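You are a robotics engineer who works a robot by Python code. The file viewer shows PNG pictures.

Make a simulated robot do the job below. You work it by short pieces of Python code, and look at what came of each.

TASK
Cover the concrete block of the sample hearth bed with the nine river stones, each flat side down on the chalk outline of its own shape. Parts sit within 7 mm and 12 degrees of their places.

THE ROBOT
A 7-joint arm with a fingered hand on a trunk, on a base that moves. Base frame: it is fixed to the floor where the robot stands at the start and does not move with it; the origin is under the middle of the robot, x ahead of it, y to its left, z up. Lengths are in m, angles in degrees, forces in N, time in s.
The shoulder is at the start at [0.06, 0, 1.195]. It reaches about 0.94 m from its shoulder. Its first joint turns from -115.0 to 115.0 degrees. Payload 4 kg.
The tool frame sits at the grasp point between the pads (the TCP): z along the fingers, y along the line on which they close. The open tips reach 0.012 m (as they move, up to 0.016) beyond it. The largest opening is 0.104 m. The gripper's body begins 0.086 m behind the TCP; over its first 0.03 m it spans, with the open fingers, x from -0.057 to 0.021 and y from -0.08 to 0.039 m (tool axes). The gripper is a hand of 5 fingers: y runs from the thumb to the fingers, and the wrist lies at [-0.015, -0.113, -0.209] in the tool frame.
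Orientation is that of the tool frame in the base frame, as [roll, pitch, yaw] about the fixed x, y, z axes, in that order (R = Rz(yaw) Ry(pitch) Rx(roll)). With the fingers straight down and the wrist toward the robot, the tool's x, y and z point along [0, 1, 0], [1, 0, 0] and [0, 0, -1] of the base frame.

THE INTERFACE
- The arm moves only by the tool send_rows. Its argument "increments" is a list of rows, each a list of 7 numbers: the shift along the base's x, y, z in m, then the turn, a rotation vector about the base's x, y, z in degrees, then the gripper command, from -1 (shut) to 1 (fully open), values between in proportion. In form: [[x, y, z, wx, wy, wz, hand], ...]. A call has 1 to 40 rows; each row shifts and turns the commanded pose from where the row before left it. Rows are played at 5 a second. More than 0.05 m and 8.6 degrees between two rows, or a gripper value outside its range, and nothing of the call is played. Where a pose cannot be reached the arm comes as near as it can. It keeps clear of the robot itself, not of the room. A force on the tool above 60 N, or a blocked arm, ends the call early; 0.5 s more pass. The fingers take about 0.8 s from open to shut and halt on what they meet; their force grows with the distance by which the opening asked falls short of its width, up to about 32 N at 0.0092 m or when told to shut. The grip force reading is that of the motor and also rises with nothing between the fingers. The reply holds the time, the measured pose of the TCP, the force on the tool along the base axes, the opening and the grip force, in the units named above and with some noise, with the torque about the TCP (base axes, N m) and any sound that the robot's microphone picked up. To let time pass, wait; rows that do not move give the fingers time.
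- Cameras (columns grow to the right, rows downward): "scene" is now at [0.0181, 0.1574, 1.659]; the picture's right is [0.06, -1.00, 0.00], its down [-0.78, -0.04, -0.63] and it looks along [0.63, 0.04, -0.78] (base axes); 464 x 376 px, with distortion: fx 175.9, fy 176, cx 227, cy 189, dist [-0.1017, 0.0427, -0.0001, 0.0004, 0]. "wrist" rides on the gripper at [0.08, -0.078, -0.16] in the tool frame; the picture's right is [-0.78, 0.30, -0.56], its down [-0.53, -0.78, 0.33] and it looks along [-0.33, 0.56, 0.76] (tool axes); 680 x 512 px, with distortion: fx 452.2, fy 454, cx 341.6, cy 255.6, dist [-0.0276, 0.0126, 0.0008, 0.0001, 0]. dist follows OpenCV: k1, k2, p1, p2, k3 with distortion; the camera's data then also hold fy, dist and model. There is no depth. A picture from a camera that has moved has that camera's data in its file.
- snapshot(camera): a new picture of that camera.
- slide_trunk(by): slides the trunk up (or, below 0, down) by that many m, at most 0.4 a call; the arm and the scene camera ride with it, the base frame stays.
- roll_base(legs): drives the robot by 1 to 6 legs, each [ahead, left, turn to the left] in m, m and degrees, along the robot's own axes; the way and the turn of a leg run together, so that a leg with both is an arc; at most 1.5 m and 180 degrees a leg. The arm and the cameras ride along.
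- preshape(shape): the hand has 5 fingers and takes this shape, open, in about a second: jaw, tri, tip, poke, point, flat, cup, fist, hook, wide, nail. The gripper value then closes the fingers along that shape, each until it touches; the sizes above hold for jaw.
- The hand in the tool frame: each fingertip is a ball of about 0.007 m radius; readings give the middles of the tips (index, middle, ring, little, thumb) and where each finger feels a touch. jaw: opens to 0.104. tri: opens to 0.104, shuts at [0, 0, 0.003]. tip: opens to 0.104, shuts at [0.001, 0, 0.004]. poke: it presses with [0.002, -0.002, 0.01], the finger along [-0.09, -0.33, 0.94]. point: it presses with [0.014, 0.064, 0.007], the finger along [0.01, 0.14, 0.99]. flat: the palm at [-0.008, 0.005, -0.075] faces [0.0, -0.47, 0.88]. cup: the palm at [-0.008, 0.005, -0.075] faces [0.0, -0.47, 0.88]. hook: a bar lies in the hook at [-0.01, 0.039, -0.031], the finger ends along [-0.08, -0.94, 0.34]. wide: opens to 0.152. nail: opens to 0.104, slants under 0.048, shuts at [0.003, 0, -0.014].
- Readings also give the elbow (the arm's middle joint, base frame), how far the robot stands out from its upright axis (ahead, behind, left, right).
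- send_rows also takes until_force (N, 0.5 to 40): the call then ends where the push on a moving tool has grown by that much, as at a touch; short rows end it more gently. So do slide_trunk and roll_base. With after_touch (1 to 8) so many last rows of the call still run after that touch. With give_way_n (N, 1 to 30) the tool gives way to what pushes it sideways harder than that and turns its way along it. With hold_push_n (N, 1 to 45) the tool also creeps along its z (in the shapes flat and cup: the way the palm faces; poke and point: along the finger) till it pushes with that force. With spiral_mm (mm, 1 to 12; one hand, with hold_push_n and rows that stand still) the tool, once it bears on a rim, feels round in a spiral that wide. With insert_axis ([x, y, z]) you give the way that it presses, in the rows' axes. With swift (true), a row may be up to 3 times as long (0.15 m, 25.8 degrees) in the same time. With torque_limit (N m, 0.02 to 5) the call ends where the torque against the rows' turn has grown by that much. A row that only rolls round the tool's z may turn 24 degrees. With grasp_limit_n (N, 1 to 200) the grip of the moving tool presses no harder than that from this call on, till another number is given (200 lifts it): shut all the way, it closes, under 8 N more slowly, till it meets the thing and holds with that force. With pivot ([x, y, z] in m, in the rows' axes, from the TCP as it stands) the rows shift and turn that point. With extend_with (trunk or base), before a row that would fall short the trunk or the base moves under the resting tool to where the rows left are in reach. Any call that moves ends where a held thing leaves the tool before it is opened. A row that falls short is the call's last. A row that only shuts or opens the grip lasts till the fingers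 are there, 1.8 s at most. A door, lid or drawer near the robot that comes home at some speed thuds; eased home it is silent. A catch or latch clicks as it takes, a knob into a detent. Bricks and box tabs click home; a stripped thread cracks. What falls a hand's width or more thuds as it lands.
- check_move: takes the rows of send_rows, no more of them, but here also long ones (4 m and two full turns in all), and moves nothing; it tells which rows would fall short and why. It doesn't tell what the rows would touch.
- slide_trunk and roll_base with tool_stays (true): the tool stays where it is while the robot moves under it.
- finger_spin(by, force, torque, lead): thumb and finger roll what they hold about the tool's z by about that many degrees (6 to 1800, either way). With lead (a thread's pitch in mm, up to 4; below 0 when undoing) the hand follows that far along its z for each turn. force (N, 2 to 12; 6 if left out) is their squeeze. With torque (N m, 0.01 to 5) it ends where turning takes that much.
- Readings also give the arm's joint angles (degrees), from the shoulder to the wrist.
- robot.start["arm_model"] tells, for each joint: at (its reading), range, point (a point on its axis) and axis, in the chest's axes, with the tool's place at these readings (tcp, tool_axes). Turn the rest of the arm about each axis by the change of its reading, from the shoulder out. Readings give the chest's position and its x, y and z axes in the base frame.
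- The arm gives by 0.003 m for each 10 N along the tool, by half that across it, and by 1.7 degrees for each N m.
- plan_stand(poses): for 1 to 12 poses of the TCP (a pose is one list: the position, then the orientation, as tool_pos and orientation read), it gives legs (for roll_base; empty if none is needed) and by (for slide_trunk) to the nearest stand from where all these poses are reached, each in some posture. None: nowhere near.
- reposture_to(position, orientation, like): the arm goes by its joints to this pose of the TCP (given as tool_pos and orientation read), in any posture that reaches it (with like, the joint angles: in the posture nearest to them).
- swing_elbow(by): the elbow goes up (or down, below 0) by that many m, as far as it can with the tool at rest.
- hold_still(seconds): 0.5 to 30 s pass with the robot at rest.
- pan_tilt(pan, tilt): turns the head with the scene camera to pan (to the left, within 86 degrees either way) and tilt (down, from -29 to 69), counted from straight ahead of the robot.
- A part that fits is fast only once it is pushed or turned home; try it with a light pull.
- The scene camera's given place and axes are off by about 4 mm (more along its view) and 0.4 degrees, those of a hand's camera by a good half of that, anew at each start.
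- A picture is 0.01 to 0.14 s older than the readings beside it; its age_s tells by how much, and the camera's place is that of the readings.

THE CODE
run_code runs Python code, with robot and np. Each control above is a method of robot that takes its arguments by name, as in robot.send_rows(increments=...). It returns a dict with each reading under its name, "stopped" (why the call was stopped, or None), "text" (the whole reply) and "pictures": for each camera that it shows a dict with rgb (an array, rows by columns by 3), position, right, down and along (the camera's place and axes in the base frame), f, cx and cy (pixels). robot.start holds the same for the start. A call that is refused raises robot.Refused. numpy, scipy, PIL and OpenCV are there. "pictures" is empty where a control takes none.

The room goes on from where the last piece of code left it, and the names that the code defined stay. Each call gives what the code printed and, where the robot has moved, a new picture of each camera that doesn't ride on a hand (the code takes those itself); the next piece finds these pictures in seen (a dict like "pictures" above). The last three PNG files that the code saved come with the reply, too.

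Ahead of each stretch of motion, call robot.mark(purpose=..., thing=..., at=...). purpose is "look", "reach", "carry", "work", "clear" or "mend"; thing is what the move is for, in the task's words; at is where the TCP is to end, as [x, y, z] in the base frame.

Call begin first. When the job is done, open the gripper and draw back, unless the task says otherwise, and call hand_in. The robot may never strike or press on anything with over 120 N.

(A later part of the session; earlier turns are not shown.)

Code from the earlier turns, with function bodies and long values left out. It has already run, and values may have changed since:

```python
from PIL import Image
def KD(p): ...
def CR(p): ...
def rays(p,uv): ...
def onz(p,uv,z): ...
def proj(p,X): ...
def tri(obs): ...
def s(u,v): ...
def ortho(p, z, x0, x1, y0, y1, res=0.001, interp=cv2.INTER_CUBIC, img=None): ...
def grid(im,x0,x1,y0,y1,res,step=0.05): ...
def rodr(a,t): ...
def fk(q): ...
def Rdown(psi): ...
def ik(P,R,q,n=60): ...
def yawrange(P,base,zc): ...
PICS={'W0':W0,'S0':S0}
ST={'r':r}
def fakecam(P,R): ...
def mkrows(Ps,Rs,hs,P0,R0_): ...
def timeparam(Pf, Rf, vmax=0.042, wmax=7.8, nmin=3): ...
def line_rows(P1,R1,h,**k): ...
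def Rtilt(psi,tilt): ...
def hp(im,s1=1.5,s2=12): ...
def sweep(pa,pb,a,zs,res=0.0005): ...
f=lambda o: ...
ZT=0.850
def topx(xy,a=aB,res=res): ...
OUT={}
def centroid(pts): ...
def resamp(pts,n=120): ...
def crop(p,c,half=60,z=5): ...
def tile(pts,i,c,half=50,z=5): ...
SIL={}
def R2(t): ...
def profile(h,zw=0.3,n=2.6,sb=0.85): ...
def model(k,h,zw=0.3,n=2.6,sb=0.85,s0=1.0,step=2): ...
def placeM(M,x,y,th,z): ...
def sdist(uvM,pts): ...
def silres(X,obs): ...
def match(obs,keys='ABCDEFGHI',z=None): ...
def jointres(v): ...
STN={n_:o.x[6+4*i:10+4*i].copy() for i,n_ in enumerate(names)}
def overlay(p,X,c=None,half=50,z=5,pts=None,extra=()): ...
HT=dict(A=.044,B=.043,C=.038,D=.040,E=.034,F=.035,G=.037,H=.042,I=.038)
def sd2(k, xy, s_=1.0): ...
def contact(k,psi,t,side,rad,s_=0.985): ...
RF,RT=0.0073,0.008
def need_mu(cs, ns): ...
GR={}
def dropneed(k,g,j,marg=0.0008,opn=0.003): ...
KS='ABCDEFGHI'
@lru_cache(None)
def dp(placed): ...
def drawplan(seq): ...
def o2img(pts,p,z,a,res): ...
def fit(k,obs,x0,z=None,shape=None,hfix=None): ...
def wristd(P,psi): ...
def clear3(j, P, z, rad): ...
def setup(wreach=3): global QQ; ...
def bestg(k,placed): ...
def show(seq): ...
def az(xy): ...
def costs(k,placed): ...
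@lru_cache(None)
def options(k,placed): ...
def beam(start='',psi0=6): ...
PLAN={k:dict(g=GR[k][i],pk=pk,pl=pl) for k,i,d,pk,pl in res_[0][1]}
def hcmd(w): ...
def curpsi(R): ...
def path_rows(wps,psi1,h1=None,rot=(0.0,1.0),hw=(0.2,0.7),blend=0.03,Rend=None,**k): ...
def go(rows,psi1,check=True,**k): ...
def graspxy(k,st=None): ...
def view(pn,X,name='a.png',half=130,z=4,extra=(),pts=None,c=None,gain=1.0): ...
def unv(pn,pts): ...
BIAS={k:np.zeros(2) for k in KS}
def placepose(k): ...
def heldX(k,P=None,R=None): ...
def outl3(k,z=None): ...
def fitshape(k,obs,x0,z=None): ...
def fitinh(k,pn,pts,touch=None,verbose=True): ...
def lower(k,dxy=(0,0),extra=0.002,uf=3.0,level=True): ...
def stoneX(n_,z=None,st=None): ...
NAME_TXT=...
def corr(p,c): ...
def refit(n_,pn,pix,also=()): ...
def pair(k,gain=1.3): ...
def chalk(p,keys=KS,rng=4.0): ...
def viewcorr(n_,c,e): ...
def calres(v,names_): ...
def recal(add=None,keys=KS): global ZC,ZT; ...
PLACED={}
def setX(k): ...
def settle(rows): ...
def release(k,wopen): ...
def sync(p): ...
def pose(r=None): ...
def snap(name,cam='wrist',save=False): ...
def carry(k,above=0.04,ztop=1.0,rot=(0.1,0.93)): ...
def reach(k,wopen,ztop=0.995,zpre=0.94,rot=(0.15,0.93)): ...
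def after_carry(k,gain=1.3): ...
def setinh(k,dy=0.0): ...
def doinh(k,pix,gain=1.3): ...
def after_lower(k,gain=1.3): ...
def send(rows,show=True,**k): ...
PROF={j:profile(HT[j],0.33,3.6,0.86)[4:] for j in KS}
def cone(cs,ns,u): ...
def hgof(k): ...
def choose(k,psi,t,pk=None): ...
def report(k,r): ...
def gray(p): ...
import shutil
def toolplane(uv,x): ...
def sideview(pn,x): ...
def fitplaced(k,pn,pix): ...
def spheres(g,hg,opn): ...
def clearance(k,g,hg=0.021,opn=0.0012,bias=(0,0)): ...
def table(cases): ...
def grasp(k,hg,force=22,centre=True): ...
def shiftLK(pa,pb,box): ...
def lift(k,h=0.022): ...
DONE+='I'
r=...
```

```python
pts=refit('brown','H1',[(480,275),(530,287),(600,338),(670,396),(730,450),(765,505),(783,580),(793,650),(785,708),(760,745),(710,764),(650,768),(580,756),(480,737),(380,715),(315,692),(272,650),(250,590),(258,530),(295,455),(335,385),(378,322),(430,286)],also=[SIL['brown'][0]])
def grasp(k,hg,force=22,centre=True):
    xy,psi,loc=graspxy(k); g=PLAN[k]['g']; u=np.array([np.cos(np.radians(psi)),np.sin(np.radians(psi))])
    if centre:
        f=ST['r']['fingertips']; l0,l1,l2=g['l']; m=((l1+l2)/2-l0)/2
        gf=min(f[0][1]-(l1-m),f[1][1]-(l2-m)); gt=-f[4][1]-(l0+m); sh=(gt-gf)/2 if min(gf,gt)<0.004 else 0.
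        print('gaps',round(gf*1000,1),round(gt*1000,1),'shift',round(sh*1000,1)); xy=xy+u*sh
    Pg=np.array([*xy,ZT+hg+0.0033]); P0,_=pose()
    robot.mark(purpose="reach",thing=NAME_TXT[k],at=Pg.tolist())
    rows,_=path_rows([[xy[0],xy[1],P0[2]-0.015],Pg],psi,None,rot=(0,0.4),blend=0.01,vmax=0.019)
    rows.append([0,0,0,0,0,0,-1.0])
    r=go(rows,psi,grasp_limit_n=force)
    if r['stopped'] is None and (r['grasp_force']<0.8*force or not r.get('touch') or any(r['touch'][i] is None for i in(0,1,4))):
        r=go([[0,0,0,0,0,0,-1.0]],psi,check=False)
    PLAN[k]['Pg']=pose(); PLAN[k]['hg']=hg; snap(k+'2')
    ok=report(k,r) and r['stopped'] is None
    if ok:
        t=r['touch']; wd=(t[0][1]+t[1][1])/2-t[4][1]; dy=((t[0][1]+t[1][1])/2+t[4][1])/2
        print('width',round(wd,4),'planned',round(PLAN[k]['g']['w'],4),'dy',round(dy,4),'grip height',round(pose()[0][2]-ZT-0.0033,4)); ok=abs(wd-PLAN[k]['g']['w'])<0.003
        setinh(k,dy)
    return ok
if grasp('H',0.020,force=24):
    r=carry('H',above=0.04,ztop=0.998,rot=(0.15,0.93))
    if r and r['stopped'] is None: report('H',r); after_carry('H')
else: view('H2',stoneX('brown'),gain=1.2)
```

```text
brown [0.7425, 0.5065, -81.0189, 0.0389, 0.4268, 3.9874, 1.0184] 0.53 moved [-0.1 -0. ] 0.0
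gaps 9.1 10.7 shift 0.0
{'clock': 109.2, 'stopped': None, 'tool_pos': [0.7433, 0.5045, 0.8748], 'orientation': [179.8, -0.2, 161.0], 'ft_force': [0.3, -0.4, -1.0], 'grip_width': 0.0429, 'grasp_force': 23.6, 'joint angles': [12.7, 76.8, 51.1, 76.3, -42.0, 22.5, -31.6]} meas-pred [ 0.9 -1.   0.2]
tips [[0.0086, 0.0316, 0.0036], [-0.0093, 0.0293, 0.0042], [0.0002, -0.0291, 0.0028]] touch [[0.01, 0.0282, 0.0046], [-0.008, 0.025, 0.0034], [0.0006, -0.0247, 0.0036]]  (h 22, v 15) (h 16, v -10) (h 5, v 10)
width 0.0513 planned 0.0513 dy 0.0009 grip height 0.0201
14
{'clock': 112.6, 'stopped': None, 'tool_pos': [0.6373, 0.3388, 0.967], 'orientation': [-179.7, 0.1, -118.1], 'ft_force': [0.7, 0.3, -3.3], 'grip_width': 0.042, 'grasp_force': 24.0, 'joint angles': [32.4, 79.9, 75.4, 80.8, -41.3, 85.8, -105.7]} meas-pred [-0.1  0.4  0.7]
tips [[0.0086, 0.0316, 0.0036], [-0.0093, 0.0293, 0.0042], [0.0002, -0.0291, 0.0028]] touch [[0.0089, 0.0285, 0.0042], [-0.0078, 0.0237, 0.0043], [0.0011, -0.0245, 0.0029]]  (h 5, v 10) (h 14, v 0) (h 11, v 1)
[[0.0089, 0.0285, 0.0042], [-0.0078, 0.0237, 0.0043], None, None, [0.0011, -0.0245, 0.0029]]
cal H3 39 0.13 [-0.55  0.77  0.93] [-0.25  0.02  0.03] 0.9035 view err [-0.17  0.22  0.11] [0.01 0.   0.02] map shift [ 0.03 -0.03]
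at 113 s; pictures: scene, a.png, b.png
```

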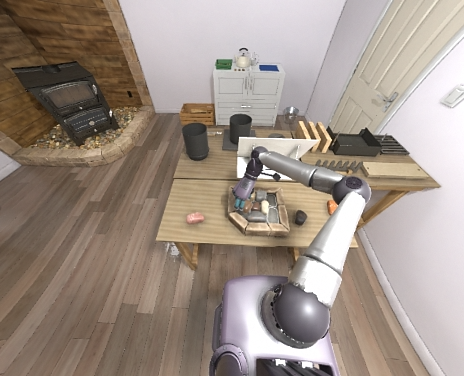

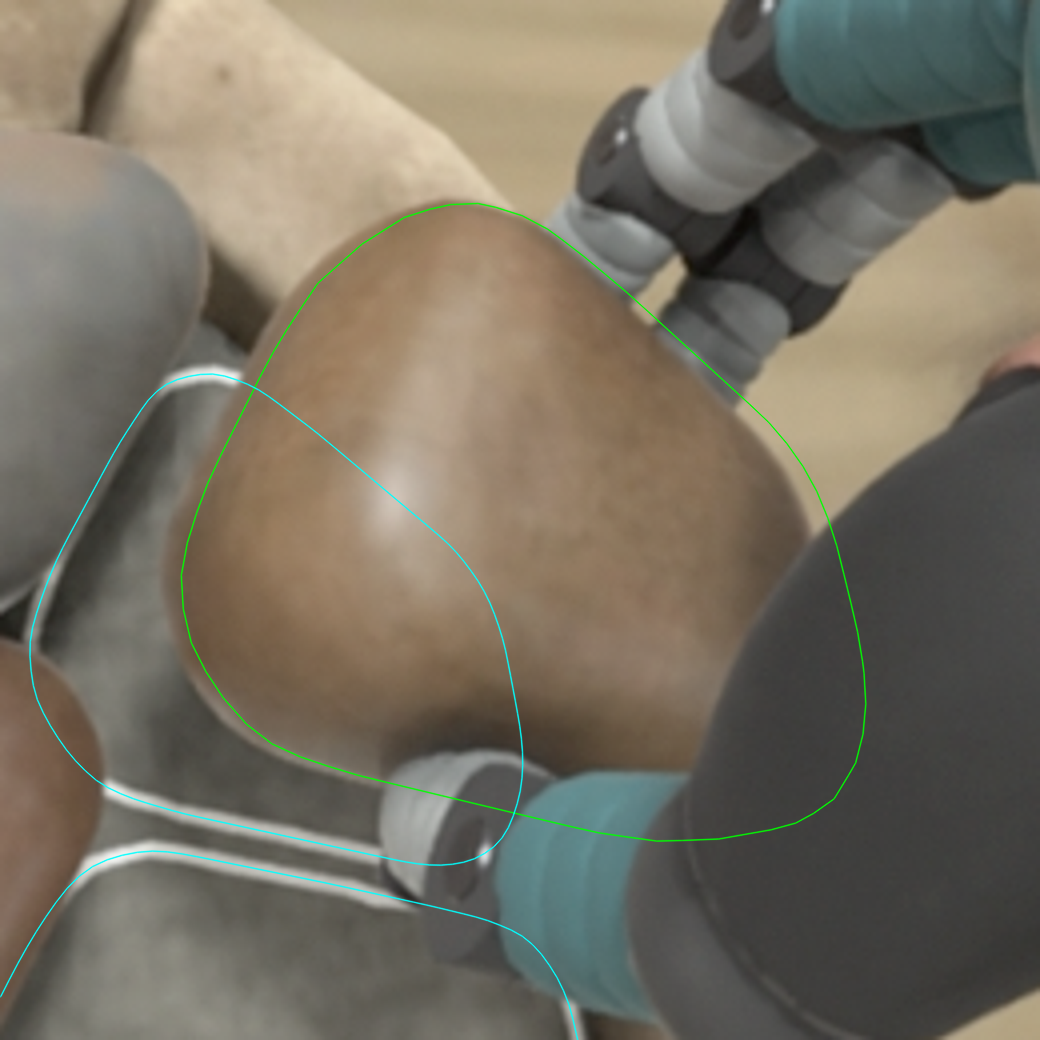

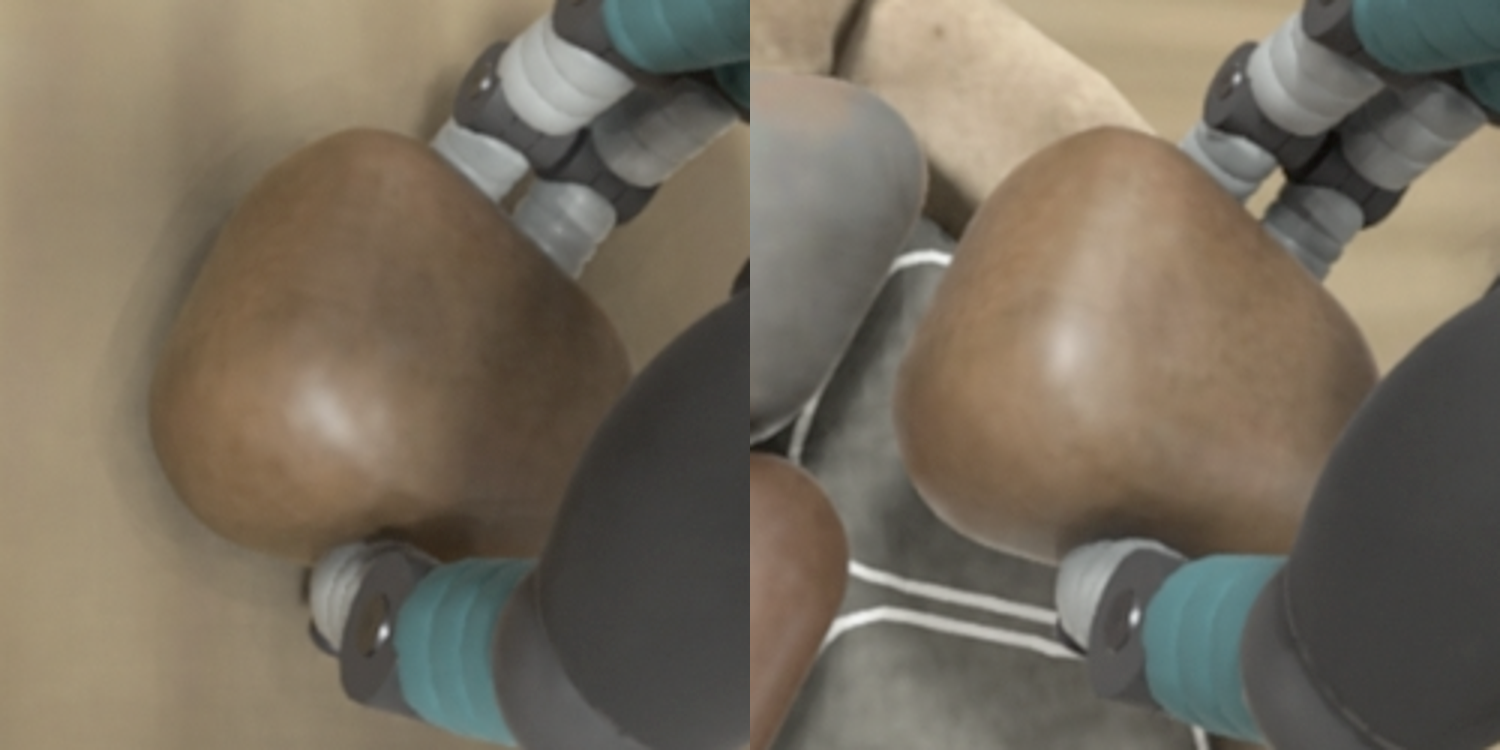

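```python
BIAS['H']=np.array([-0.0007,0.0002])
doinh('H',[(455,203),(500,208),(545,235),(600,283),(660,340),(730,402),(775,455),(805,515),(380,785),(320,768),(260,743),(210,705),(178,650),(164,580),(175,515),(210,440),(250,355),(295,290),(345,245),(400,215)])
shutil.copy('a.png','c.png')
P,R,psi=placepose('H')
if np.linalg.norm((P-pose()[0])[:2])<0.005:
    r=lower('H',level=True,extra=0.002,uf=4.5); report('H',r); snap('H4'); view('H4',setX('H'),extra=[outl3(j) for j in 'HD'],gain=1.2)
```

```text
in hand change mm [ 1.7 -0.9  0.2] deg [0.1 0.7 1. ] h 0.0383 rms 0.45 touch [ 0.5 -1.2 -1. ]
[0.63633053 0.34121073 0.92714562] [ 179.7    0.6 -117. ] 153.0 now [0.63692673 0.33937552 0.96723206]
target [0.6363 0.3412 0.9271] 153.0 10
{'clock': 115.7, 'stopped': "stopped in row 10: the force on the tool changed by as much as was asked; the commanded pose now lies on the row's line, as far along as the tool got", 'tool_pos': [0.6356, 0.342, 0.9279], 'orientation': [179.8, 0.3, -116.9], 'ft_force': [-0.4, 0.0, -2.7], 'grip_width': 0.042, 'grasp_force': 24.0, 'joint angles': [31.4, 84.4, 73.6, 79.7, -44.5, 84.1, -107.7]} meas-pred [-0.6  0.6  3.3]
tips [[0.0086, 0.0316, 0.0036], [-0.0085, 0.0285, 0.0036], [0.0002, -0.0291, 0.0028]] touch [[0.0089, 0.0272, 0.0042], [-0.0079, 0.0239, 0.0041], [0.001, -0.0252, 0.0031]]  (h 3, v 7) (h 7, v 6) (h 11, v 4)
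at 116 s; pictures: scene, c.png, a.png
```

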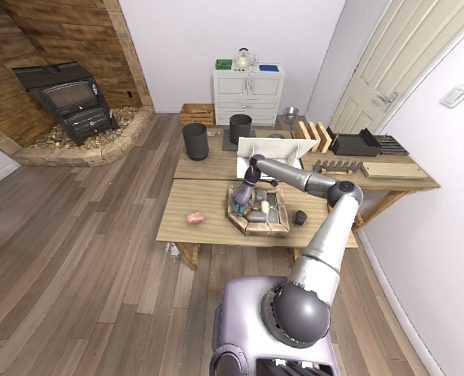

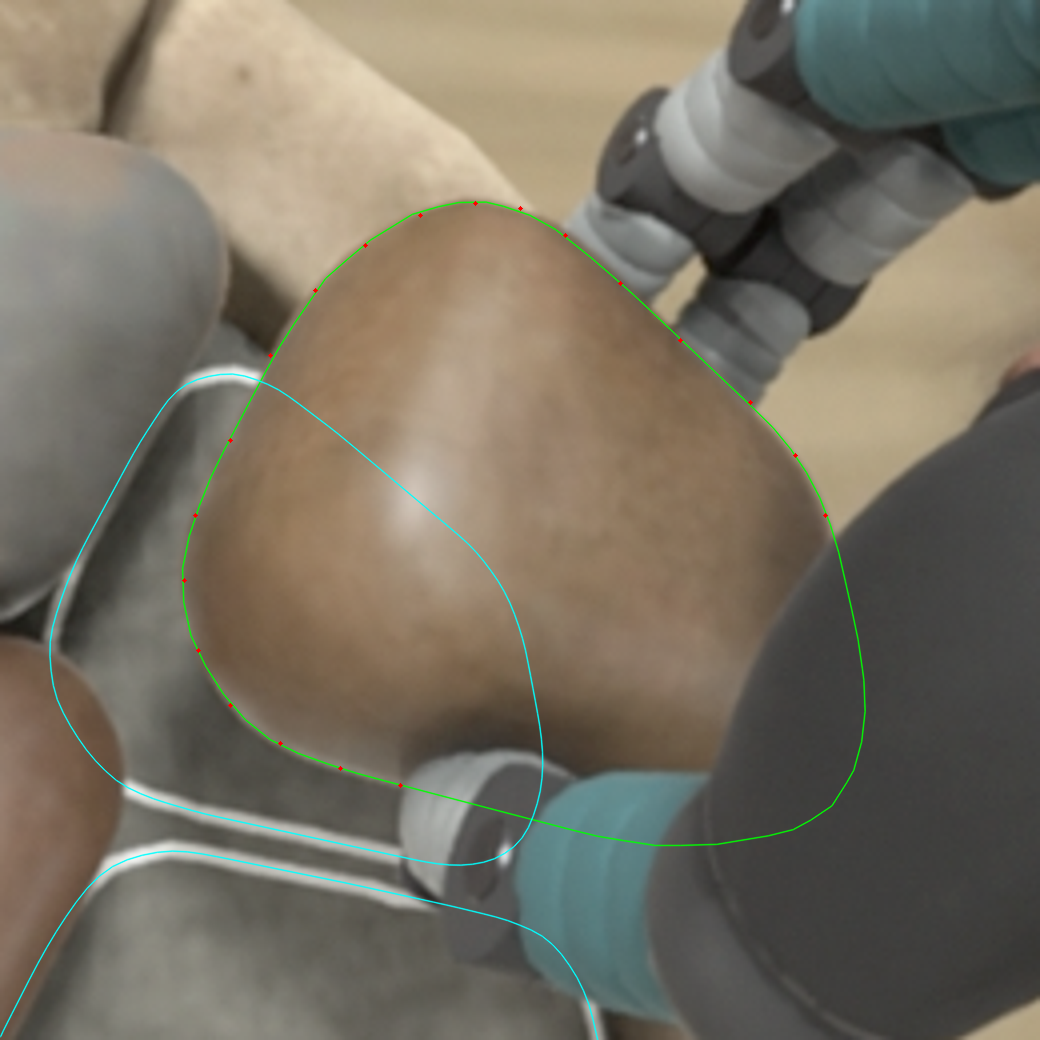

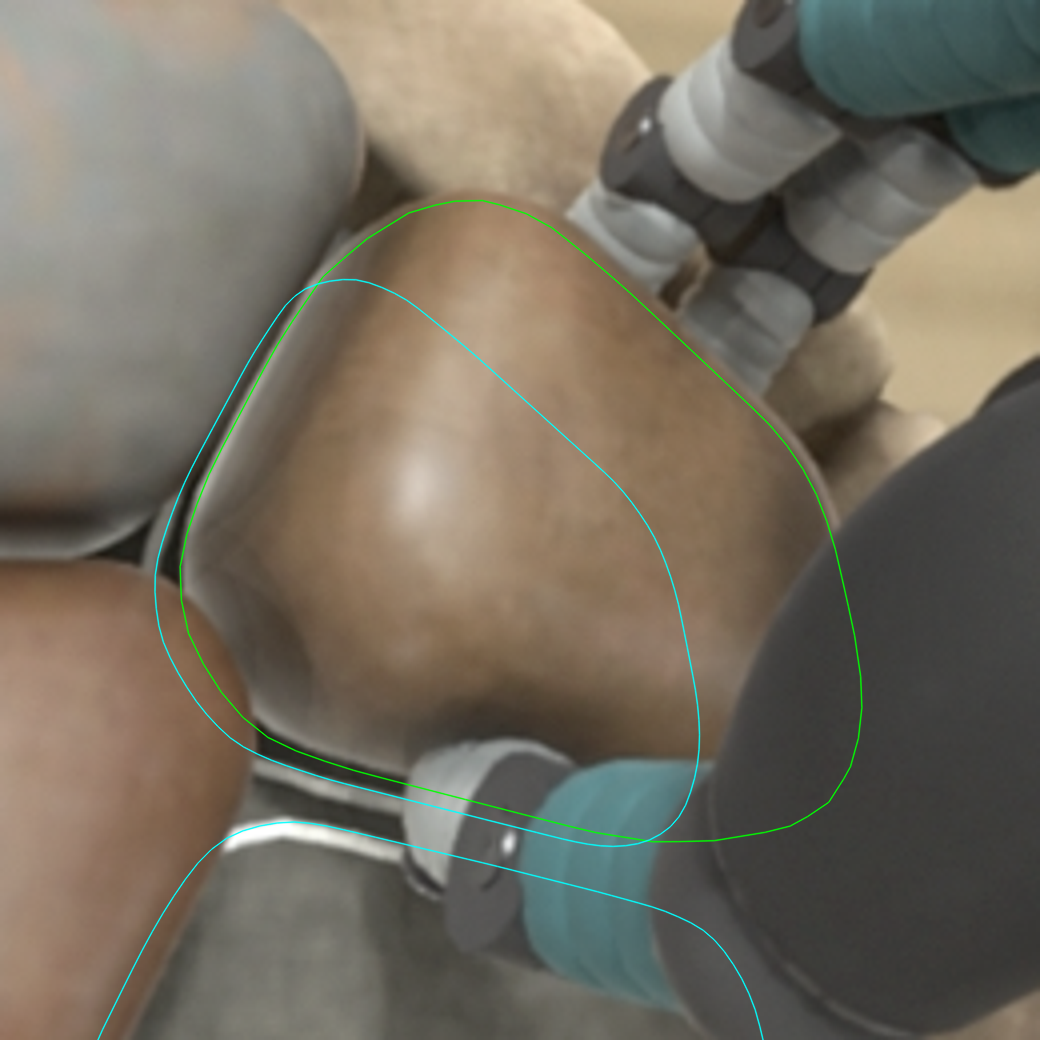

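```python
r=release('H',0.060); DONE+='H'
choose('D',96,0.0)
if not r.get('touch'):
    r=reach('D',0.102,ztop=0.998,zpre=0.948)
    if r: print(r['fingertips']); p=snap('D1'); view('D1',stoneX('pink'),gain=1.1)
recal('H5','HD')
view('H5',setX('H'),'b.png',extra=[setX(k) for k in 'EIA']+[outl3('D')],half=230,z=2,gain=1.1,c=(235,300))
```

```text
{'clock': 117.0, 'stopped': None, 'tool_pos': [0.6354, 0.3421, 0.9277], 'orientation': [179.8, 0.3, -116.9], 'ft_force': [0.4, -1.7, 2.3], 'grip_width': 0.0637, 'grasp_force': 0.1, 'joint angles': [31.4, 84.4, 73.6, 79.6, -44.5, 84.1, -107.8]} meas-pred [-0.4  0.3 -0.2]
[[0.009, 0.0379, 0.0043], [-0.009, 0.041, 0.0041], [0.0003, -0.0394, 0.0025]] [None, [-0.0092, 0.041, 0.0119], None, None, None]
D 96 0.0 20.7 [18. 25.  2.] 0.0794 0.003 pick -43
cal H3 39 0.13 [-0.55  0.77  0.93] [-0.25  0.02  0.03] 0.9035 view err [-0.17  0.22  0.11] [0.01 0.   0.02] map shift [-0.  0.]
at 117 s; pictures: scene, b.png
```

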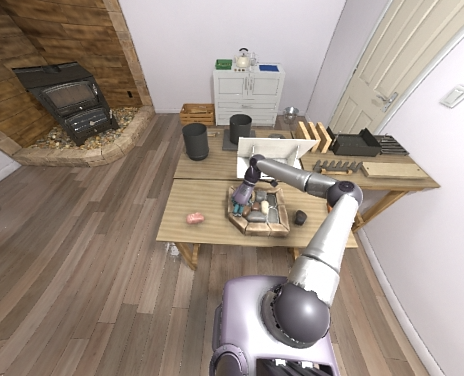

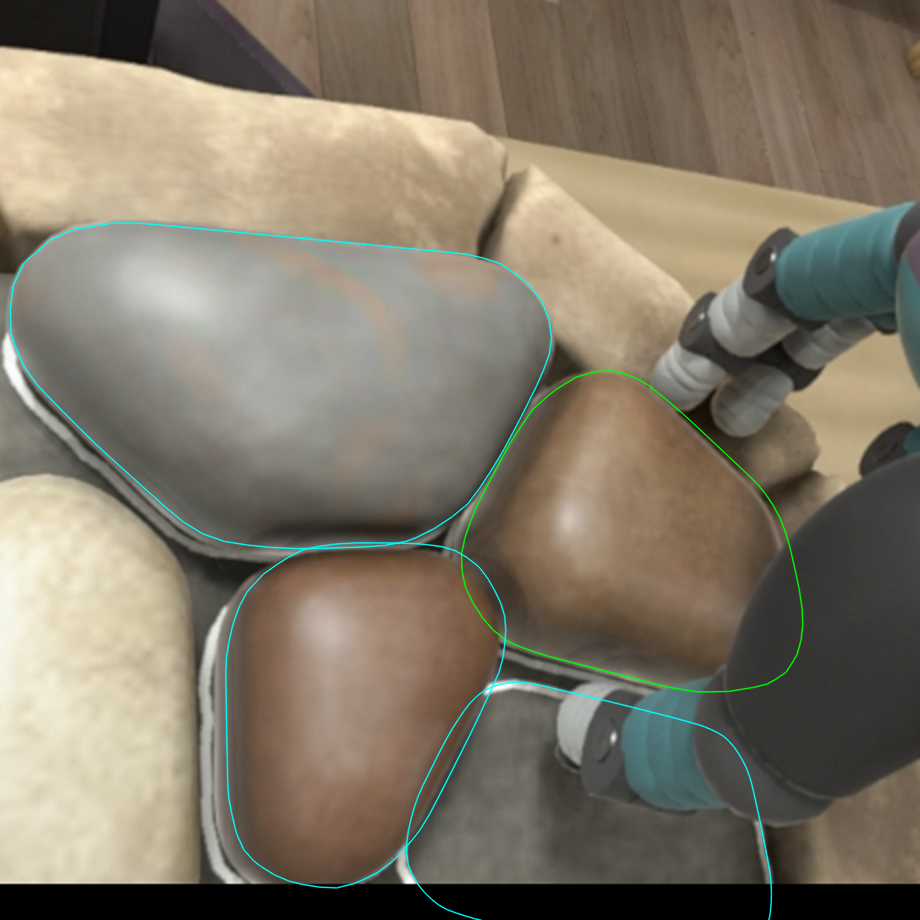

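```python
r=reach('D',0.102,ztop=0.998,zpre=0.948,rot=(0.17,0.95))
if r: print(r['fingertips']); p=snap('D1'); view('D1',stoneX('pink'),gain=1.1)
```

```text
29 [0.5752093  0.57744009] -42.91920101091958
{'clock': 123.3, 'stopped': None, 'tool_pos': [0.5757, 0.5771, 0.9482], 'orientation': [179.7, 0.2, 47.2], 'ft_force': [-0.1, 0.4, -1.3], 'grip_width': 0.1007, 'grasp_force': 0.0, 'joint angles': [-90.3, 73.7, -63.5, 81.7, 27.7, 57.5, 85.1]} meas-pred [ 0.4 -0.2  0.1]
[[0.0088, 0.0569, 0.0031], [-0.0086, 0.0591, 0.0032], [-0.0247, -0.0061, -0.0551], [-0.0363, -0.0076, -0.0619], [-0.0006, -0.0599, 0.0011]]
at 123 s; pictures: scene, a.png
```

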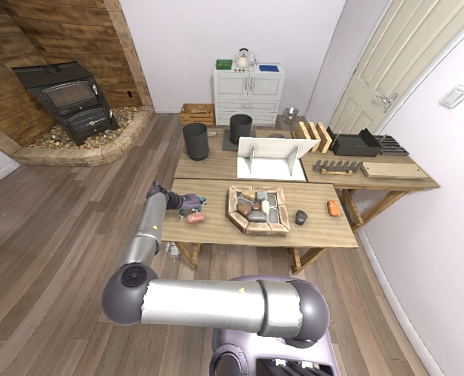

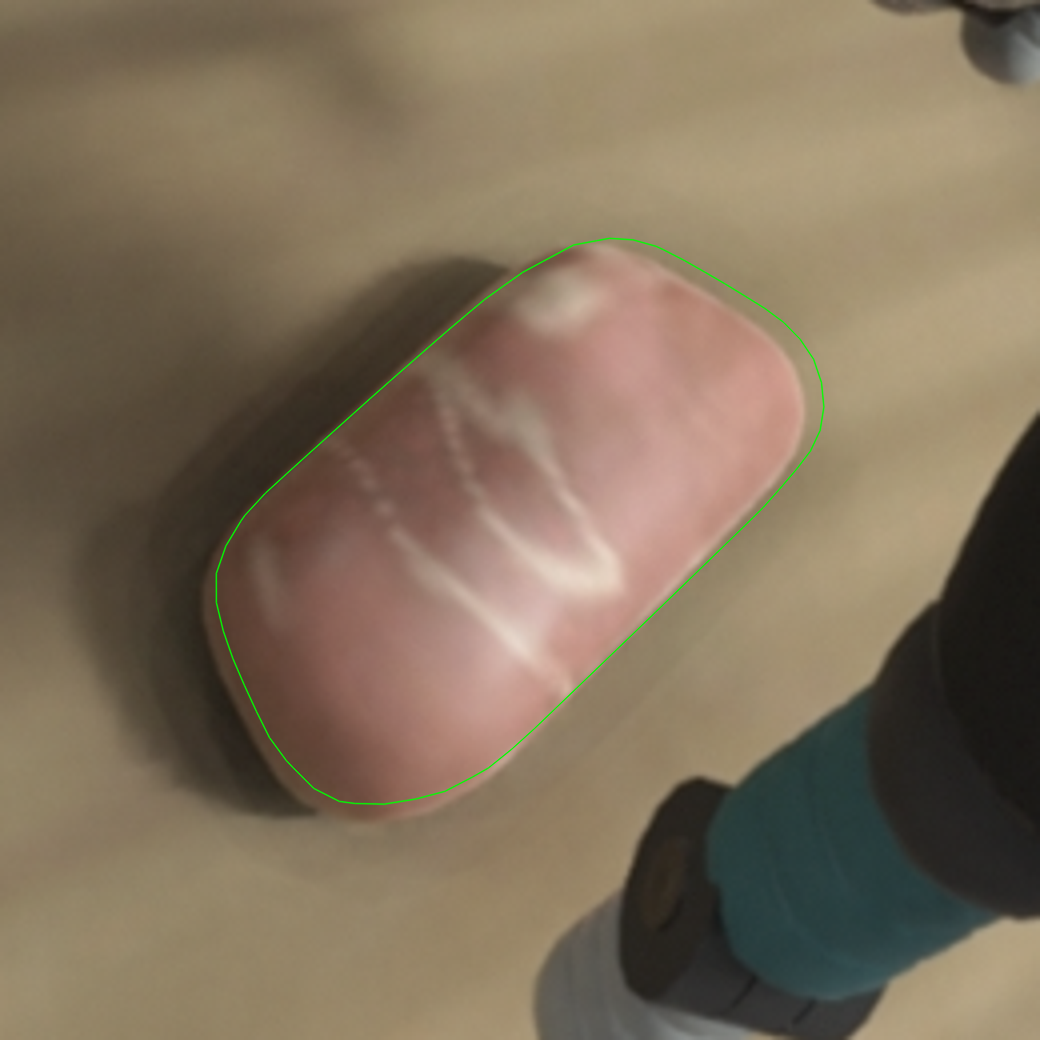

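```python
pts=refit('pink','D1',[(600,241),(640,250),(700,287),(755,322),(790,360),(804,410),(790,462),(740,522),(660,605),(575,692),(505,765),(445,805),(385,822),(335,817),(295,792),(255,735),(220,665),(204,600),(215,550),(260,495),(350,415),(440,338),(510,275),(560,249)],also=[SIL['pink'][0]])
view('D1',stoneX('pink'),'c.png',pts=pts,gain=1.1,z=3)
PLACED.clear(); PLACED['A']=np.r_[OUT['A']['c']+[-0.001,0],0,0.04]; PLACED['B']=np.r_[OUT['B']['c']+[0.001,0.0003],0,0.043]
def mkgrip(k,psi,t):
    c0,n0,l0=contact(k,psi,t,-1,RT,0.99); c1,n1,l1=contact(k,psi,t+0.009,1,RF,0.99); c2,n2,l2=contact(k,psi,t-0.009,1,RF,0.99)
    u=np.array([np.cos(np.radians(psi)),np.sin(np.radians(psi))]); cs=np.array([c0,c1,c2])
    return dict(psi=psi,t=t,cs=cs,dev=np.degrees(np.arccos(np.clip([-n0@u,n1@u,n2@u],-1,1))),mu=round(cone(cs,np.array([n0,n1,n2]),u),1),w=l0+(l1+l2)/2-RT-RF,dl=abs(l1-l2),u=u,l=(l0,l1,l2))
def scan(k,psis,ts,placed,mumax=22):
    idx=[KS.index(j) for j in placed]; out=[]
    for psi in psis:
        for t in ts:
            g=mkgrip(k,psi,t)
            if g['mu']>mumax or g['dl']>0.008: continue
            cl=[clearance(k,g,hg,0.0005)[idx] for hg in (0.021,0.025,0.029)]
            out.append((g,[round(c.min()*1000,1) for c in cl],placed[cl[0].argmin()]))
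    out.sort(key=lambda o:o[0]['mu']); best=-99
    for g,cl,by in out:
        if cl[0]>best-0.25:
            best=max(best,cl[0]); print('psi',g['psi'],'t',round(g['t']*1000),'mu',g['mu'],g['dev'].round(),'w',round(g['w']*1000),'dl',round(g['dl']*1000,1),'clear',[float(c) for c in cl],by)
scan('D',range(84,112,2),np.arange(-0.006,0.0101,0.001),'ABEFHI')
```

```text
pink [0.5775, 0.5758, -138.2362, 0.0339, 0.551, 3.9427, 1.0358] 1.04 moved [-0.2  0.7] 0.7
psi 84 t -4 mu 10.3 [ 7. 16.  2.] w 84 dl 3.5 clear [-5.9, -5.2, -3.9] E
psi 86 t -3 mu 11.6 [ 8. 15.  5.] w 83 dl 3.4 clear [-5.2, -4.6, -3.3] E
psi 88 t -2 mu 12.2 [ 9. 15.  6.] w 82 dl 3.2 clear [-4.6, -3.9, -2.7] E
psi 90 t -1 mu 13.4 [ 9. 18.  5.] w 82 dl 3.1 clear [-3.9, -3.3, -2.0] E
psi 88 t -3 mu 13.9 [12. 14.  5.] w 82 dl 3.0 clear [-3.7, -3.1, -1.9] E
psi 90 t -2 mu 14.0 [12. 16.  5.] w 82 dl 2.9 clear [-3.0, -2.4, -1.2] E
psi 92 t -1 mu 15.2 [13. 20.  4.] w 81 dl 2.8 clear [-2.2, -1.7, -0.5] E
psi 94 t 1 mu 16.6 [10. 26.  3.] w 80 dl 3.5 clear [-2.4, -1.9, -0.7] E
psi 94 t 0 mu 17.5 [15. 24.  3.] w 80 dl 3.1 clear [-1.5, -1.0, 0.2] E
psi 96 t 1 mu 18.7 [16. 28.  2.] w 79 dl 3.5 clear [-0.7, -0.2, 1.0] E
psi 98 t 2 mu 19.0 [16. 32.  1.] w 78 dl 4.2 clear [0.1, 0.6, 1.8] E
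psi 96 t 0 mu 20.7 [18. 25.  2.] w 79 dl 3.0 clear [0.3, 0.8, 2.0] E
psi 100 t 3 mu 21.3 [16. 37.  1.] w 77 dl 5.2 clear [0.9, 1.4, 2.5] E
psi 98 t 1 mu 21.9 [19. 29.  1.] w 78 dl 3.6 clear [1.1, 1.6, 2.7] E
psi 100 t 2 mu 22.0 [19. 34.  0.] w 77 dl 4.5 clear [1.9, 2.4, 3.5] E
at 123 s; pictures: c.png
```

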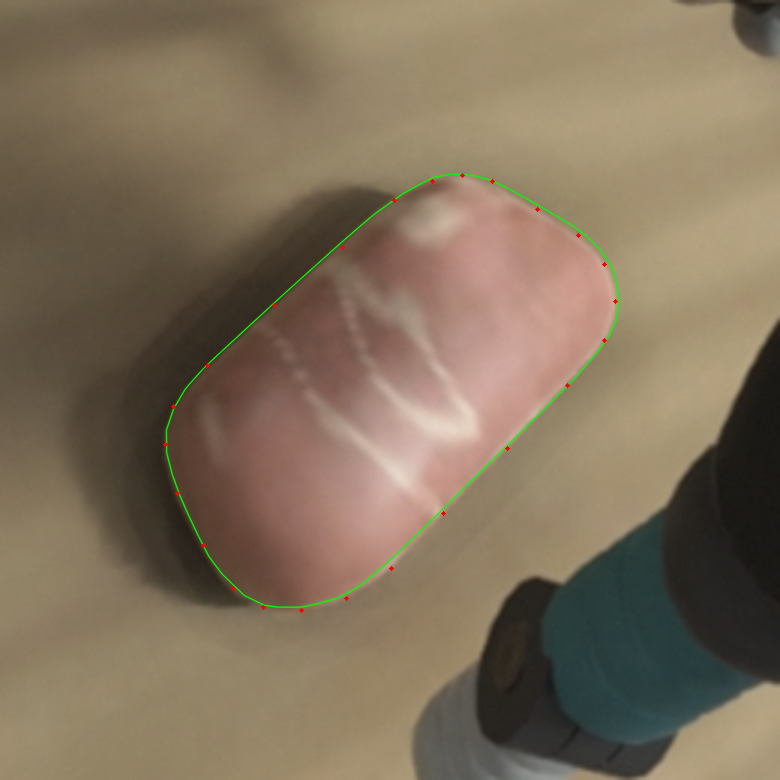

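```python
v,e=fitshape('D',[SIL['pink'][-1]],STN['pink']); print(v.round(4),e)
STN['pink'][:3]=(STN['pink'][:3]+v[:3])/2; STN['pink'][3]=v[3]; PLAN['D']['sh']=(v[4],v[5],0.86,v[6])
PLAN['D'].update(g=mkgrip('D',92,-0.0005),pl=92,pk=-46); print(PLAN['D']['g']['mu'])
ok=grasp('D',0.0185,force=28)
if ok: ok=lift('D')
print(ok)
Image.fromarray(np.hstack([(255*(crop(PICS[n_],(315,335),140,3)/255.)**0.8).astype(np.uint8) for n_ in (['D2','DL'] if 'DL' in PICS else ['D2'])])).save('b.png')
```

```text
[ 5.770000e-01  5.770000e-01 -1.373083e+02  3.950000e-02  4.468000e-01
  3.712700e+00  1.013900e+00] 0.6636749574279506
14.7
gaps 9.4 11.7 shift 0.0
{'clock': 126.8, 'stopped': None, 'tool_pos': [0.576, 0.5788, 0.8712], 'orientation': [-180.0, -0.1, 44.0], 'ft_force': [0.5, -1.0, 0.7], 'grip_width': 0.0386, 'grasp_force': 19.5, 'joint angles': [-87.5, 81.6, -59.0, 77.4, 30.6, 55.4, 91.6]} meas-pred [ 1.   0.5 -2.4]
{'clock': 127.6, 'stopped': None, 'tool_pos': [0.5764, 0.5778, 0.872], 'orientation': [-180.0, -0.1, 44.0], 'ft_force': [-0.8, -1.6, 0.0], 'grip_width': 0.0353, 'grasp_force': 19.2, 'joint angles': [-87.5, 81.6, -59.0, 77.5, 30.6, 55.4, 91.6]} meas-pred [ 0.8 -0.6 -0.5]
tips [[0.0103, 0.03, 0.0043], [-0.01, 0.0229, 0.0045], [0.0002, -0.0242, 0.0034]] touch [[0.0086, 0.0279, 0.0049], [-0.007, 0.0204, 0.0063], [0.0025, -0.0194, 0.0032]]  (h -38, v 12) (h 50, v 24) (h 25, v -2)
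width 0.0436 planned 0.0811 dy 0.0024 grip height 0.0171
False
at 128 s; pictures: scene, b.png
```

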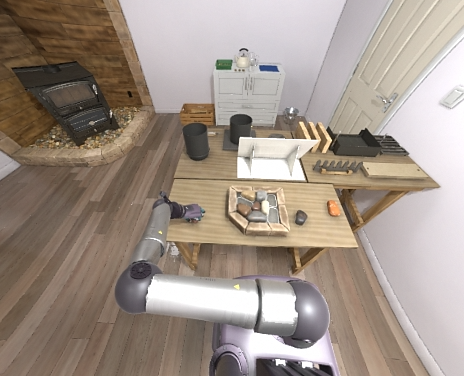

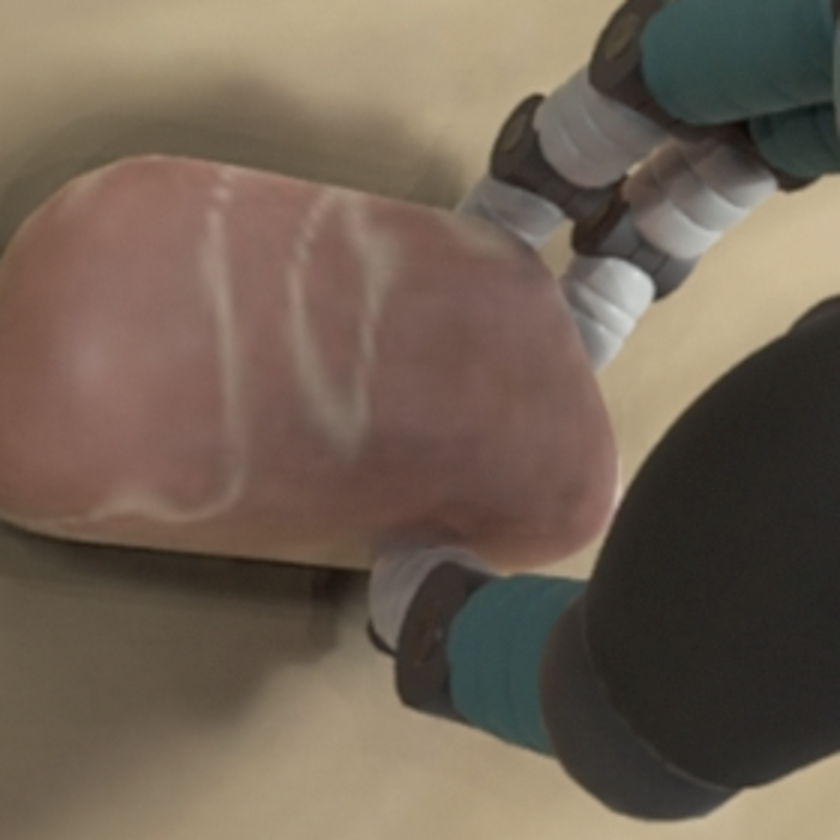

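```python
view('D2',stoneX('pink'),'a.png',half=170,z=3,c=(290,330),gain=1.2)
def dropfor(k,g,placed,hg=0.021,opn=0.0005,bias=(0,0)):
    idx=[KS.index(j) for j in placed]; lo,hi=hg,0.055
    if clearance(k,g,lo,opn,bias)[idx].min()>=0: return 0.
    for _ in range(6):
        m=(lo+hi)/2
        if clearance(k,g,m,opn,bias)[idx].min()>=0: hi=m
        else: lo=m
    return hi-hg
HT.update(H=0.039,I=0.037); 
for j in 'HI': PROF[j]=profile(HT[j],0.36,3.6,0.86)[4:]
out=[]
for g in GR['D']:
    if g['mu']<=11 and abs(g['t'])<0.0081 and g['dl']<0.007: out.append((dropfor('D',g,'ABEFHI'),g))
out.sort(key=lambda o:o[0])
for d,g in out[:14]+[o for o in out if abs((o[1]['psi']+16+90)%180-90)<5 and abs(o[1]['t'])<0.0021]:
    print('drop',round(d*1000,1),'psi',g['psi'],'t',round(g['t']*1000),'mu',g['mu'],g['dev'].round(),'w',round(g['w']*1000),'dl',round(g['dl']*1000,1))
```

```text
drop 14.9 psi 84 t -4 mu 10.3 [ 7. 16.  2.] w 84 dl 3.5
drop 15.9 psi 80 t -6 mu 8.0 [ 7. 17.  5.] w 84 dl 3.1
drop 17.0 psi 52 t 2 mu 8.8 [ 8. 25. 26.] w 84 dl 0.1
drop 17.0 psi 76 t -8 mu 6.5 [ 6. 19. 16.] w 85 dl 1.6
drop 17.0 psi 80 t -4 mu 9.5 [ 2. 18.  1.] w 84 dl 3.8
drop 17.5 psi 52 t 0 mu 6.5 [ 4. 21. 33.] w 84 dl 2.1
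drop 17.5 psi 56 t 4 mu 9.5 [ 9. 34. 15.] w 83 dl 3.8
drop 17.5 psi 76 t -6 mu 4.9 [ 2. 20. 10.] w 85 dl 2.8
drop 17.5 psi 244 t 2 mu 8.5 [ 8.  5. 12.] w 86 dl 1.5
drop 17.5 psi 244 t 4 mu 3.2 [ 3.  8. 10.] w 86 dl 0.9
drop 18.1 psi 52 t -2 mu 10.9 [ 1. 15. 41.] w 83 dl 4.3
drop 18.1 psi 56 t 2 mu 6.4 [ 6. 29. 20.] w 84 dl 2.0
drop 18.1 psi 72 t -8 mu 3.0 [ 3. 20. 24.] w 85 dl 0.4
drop 18.1 psi 76 t -4 mu 9.1 [ 1. 21.  4.] w 85 dl 3.8
drop 25.0 psi 340 t -2 mu 4.0 [4. 1. 1.] w 47 dl 0.0
drop 25.0 psi 340 t 0 mu 4.0 [4. 1. 1.] w 47 dl 0.0
drop 25.0 psi 344 t -2 mu 4.4 [0. 3. 5.] w 47 dl 1.2
drop 25.5 psi 340 t 2 mu 2.9 [3. 2. 1.] w 47 dl 0.1
drop 25.5 psi 344 t 0 mu 3.8 [0. 2. 5.] w 47 dl 1.1
drop 25.5 psi 344 t 2 mu 3.8 [0. 2. 5.] w 47 dl 1.0
drop 25.5 psi 348 t -2 mu 8.9 [3. 6. 9.] w 47 dl 2.4
drop 25.5 psi 348 t 0 mu 9.0 [4. 6. 9.] w 47 dl 2.3
drop 25.5 psi 348 t 2 mu 8.3 [4. 6. 8.] w 47 dl 2.2
drop 26.0 psi 164 t -2 mu 2.9 [3. 1. 2.] w 47 dl 0.1
drop 26.0 psi 168 t -2 mu 8.1 [7. 2. 6.] w 47 dl 1.3
drop 26.0 psi 168 t 0 mu 8.0 [7. 2. 5.] w 47 dl 1.1
drop 26.6 psi 160 t -2 mu 3.3 [0. 5. 1.] w 47 dl 1.0
drop 26.6 psi 160 t 0 mu 3.7 [0. 5. 2.] w 47 dl 1.1
drop 26.6 psi 160 t 2 mu 4.6 [0. 6. 2.] w 47 dl 1.2
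drop 26.6 psi 164 t 0 mu 4.0 [4. 2. 2.] w 47 dl 0.0
drop 26.6 psi 164 t 2 mu 3.9 [4. 2. 1.] w 47 dl 0.1
drop 26.6 psi 168 t 2 mu 9.2 [8. 2. 5.] w 47 dl 1.0
at 128 s; pictures: a.png
```

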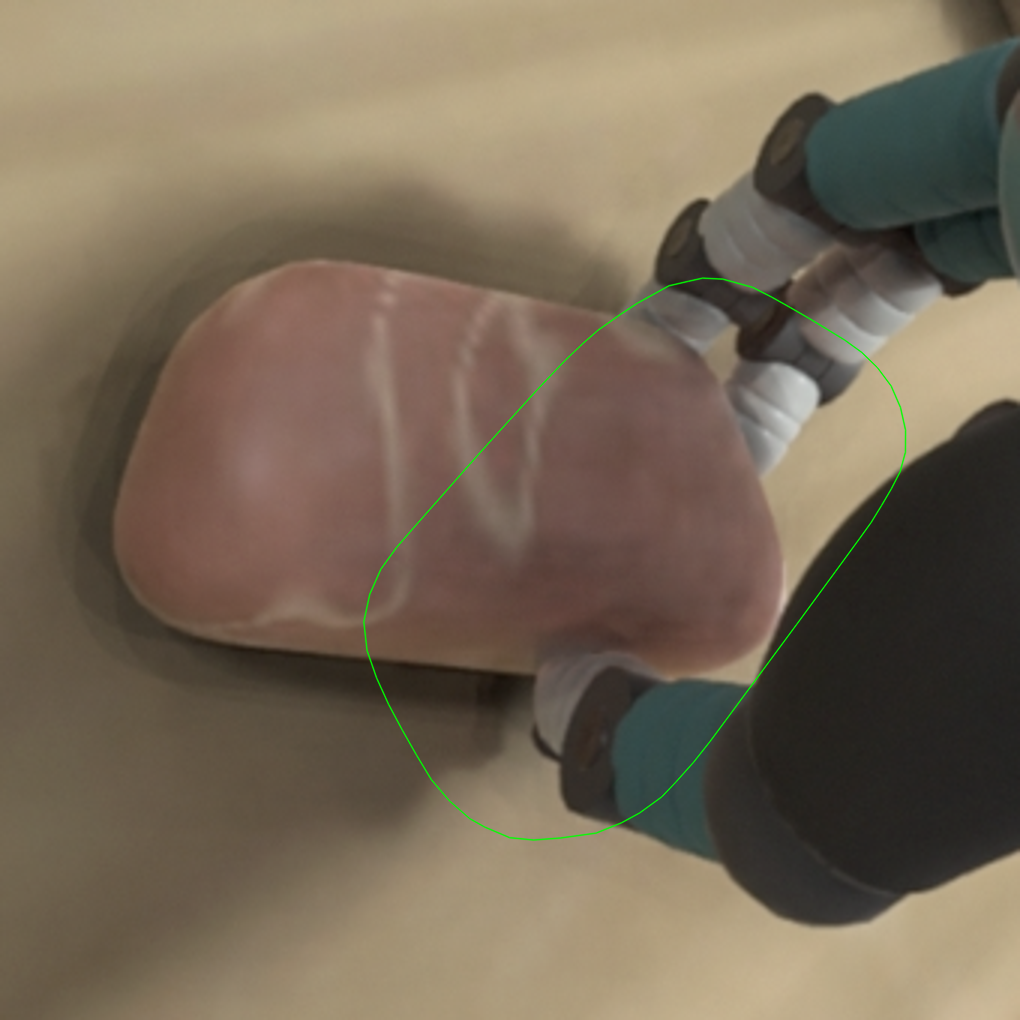

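```python
pts=unv('D2',[(320,260),(390,270),(500,293),(610,317),(670,335),(715,375),(745,440),(772,515),(783,580),(775,630),(745,660),(700,672),(530,674),(400,662),(280,650),(200,637),(150,612),(120,570),(114,515),(130,455),(160,375),(200,318),(260,275)])
u=match([('D2',pts)],'D'); print([(k,round(float(e),2),np.round(v,4).tolist()) for e,k,v in u[:2]])
STN['pink'][:3]=u[0][2][:3]; SIL['pink']=[('D2',pts)]
for psi in range(238,252,2):
    print([(psi,round(t*1000),g['mu'],g['dev'].round().tolist(),round((g['l'][1]-g['l'][2])*1000,1)) for t in (0.002,0.003,0.004,0.005) for g in [mkgrip('D',psi,t)]])
th=(STN['pink'][2]+180)%360-180
PLAN['D'].update(g=mkgrip('D',244,0.004),pl=-116,pk=(244+th+180)%360-180)
xy,psi,loc=graspxy('D'); print(xy,psi,pose()[0])
```

```text
[('D', 1.08, [0.5903, 0.6003, -186.9299, 0.0404]), ('D', 6.77, [0.5895, 0.6016, -5.3769, 0.0436])]
[(238, 2, np.float64(5.6), [2.0, 4.0, 14.0], np.float64(1.0)), (238, 3, np.float64(5.8), [5.0, 4.0, 12.0], np.float64(0.7)), (238, 4, np.float64(8.9), [8.0, 6.0, 10.0], np.float64(0.4)), (238, 5, np.float64(12.0), [11.0, 7.0, 8.0], np.float64(0.2))]
[(240, 2, np.float64(4.9), [2.0, 3.0, 12.0], np.float64(1.2)), (240, 3, np.float64(4.0), [2.0, 4.0, 11.0], np.float64(0.9)), (240, 4, np.float64(5.6), [5.0, 6.0, 10.0], np.float64(0.6)), (240, 5, np.float64(7.6), [7.0, 8.0, 8.0], np.float64(0.3))]
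[(242, 2, np.float64(5.2), [5.0, 4.0, 12.0], np.float64(1.3)), (242, 3, np.float64(3.1), [2.0, 5.0, 11.0], np.float64(1.0)), (242, 4, np.float64(1.8), [1.0, 7.0, 10.0], np.float64(0.8)), (242, 5, np.float64(4.3), [4.0, 9.0, 9.0], np.float64(0.4))]
[(244, 2, np.float64(8.5), [8.0, 5.0, 12.0], np.float64(1.5)), (244, 3, np.float64(5.3), [5.0, 7.0, 11.0], np.float64(1.2)), (244, 4, np.float64(3.2), [3.0, 8.0, 10.0], np.float64(0.9)), (244, 5, np.float64(0.8), [0.0, 10.0, 9.0], np.float64(0.5))]
[(246, 2, np.float64(10.7), [10.0, 6.0, 12.0], np.float64(1.6)), (246, 3, np.float64(8.6), [8.0, 7.0, 11.0], np.float64(1.3)), (246, 4, np.float64(6.5), [6.0, 9.0, 10.0], np.float64(0.9)), (246, 5, np.float64(3.3), [3.0, 11.0, 10.0], np.float64(0.6))]
[(248, 2, np.float64(12.8), [12.0, 6.0, 13.0], np.float64(1.7)), (248, 3, np.float64(10.8), [10.0, 8.0, 12.0], np.float64(1.3)), (248, 4, np.float64(8.7), [8.0, 10.0, 11.0], np.float64(0.9)), (248, 5, np.float64(5.5), [5.0, 12.0, 11.0], np.float64(0.5))]
[(250, 2, np.float64(14.0), [13.0, 8.0, 13.0], np.float64(1.7)), (250, 3, np.float64(11.9), [11.0, 10.0, 13.0], np.float64(1.3)), (250, 4, np.float64(9.8), [9.0, 12.0, 12.0], np.float64(0.9)), (250, 5, np.float64(7.8), [7.0, 15.0, 11.0], np.float64(0.4))]
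[0.58585665 0.6008445 ] 57.07008570475398 [0.57541968 0.57846505 0.87212306]
at 128 s; pictures: none, as the robot has not moved
```

```python
PLAN['D'].update(g=mkgrip('D',242,0.004),pl=-118,pk=55)
xy,psi,loc=graspxy('D'); P0,_=pose()
robot.mark(purpose="mend",thing=NAME_TXT['D'],at=[*map(float,xy),0.876])
r=go([[0,0,0,0,0,0,hcmd(0.064)]],ST['psi'],check=False)
rows,_=path_rows([[P0[0],P0[1],0.925],[*xy,0.942]],psi,1.0,rot=(0.5,1.0),hw=(0.45,0.75),blend=0.008)
r=go(settle(rows),psi); print(r['fingertips'])
p=snap('D1b'); view('D1b',stoneX('pink'),gain=1.1)
```

```text
{'clock': 129.2, 'stopped': None, 'tool_pos': [0.5763, 0.5794, 0.8725], 'orientation': [-180.0, -0.2, 44.0], 'ft_force': [-0.2, 0.3, 0.6], 'grip_width': 0.066, 'grasp_force': 0.0, 'joint angles': [-87.5, 81.5, -59.0, 77.5, 30.6, 55.3, 91.6]} meas-pred [0.2 1.  0.2]
{'clock': 133.3, 'stopped': None, 'tool_pos': [0.5856, 0.5999, 0.943], 'orientation': [-179.8, -0.2, 145.4], 'ft_force': [1.0, -0.5, 0.0], 'grip_width': 0.096, 'grasp_force': 0.1, 'joint angles': [-30.9, 45.2, 10.7, 101.1, -16.1, -2.0, 3.0]} meas-pred [-0.3 -0.5  1.1]
[[0.0083, 0.0583, 0.0027], [-0.0096, 0.059, 0.0045], [-0.0253, -0.0071, -0.0556], [-0.0368, -0.0088, -0.0612], [0.0001, -0.0585, 0.0022]]
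at 134 s; pictures: scene, a.png
```

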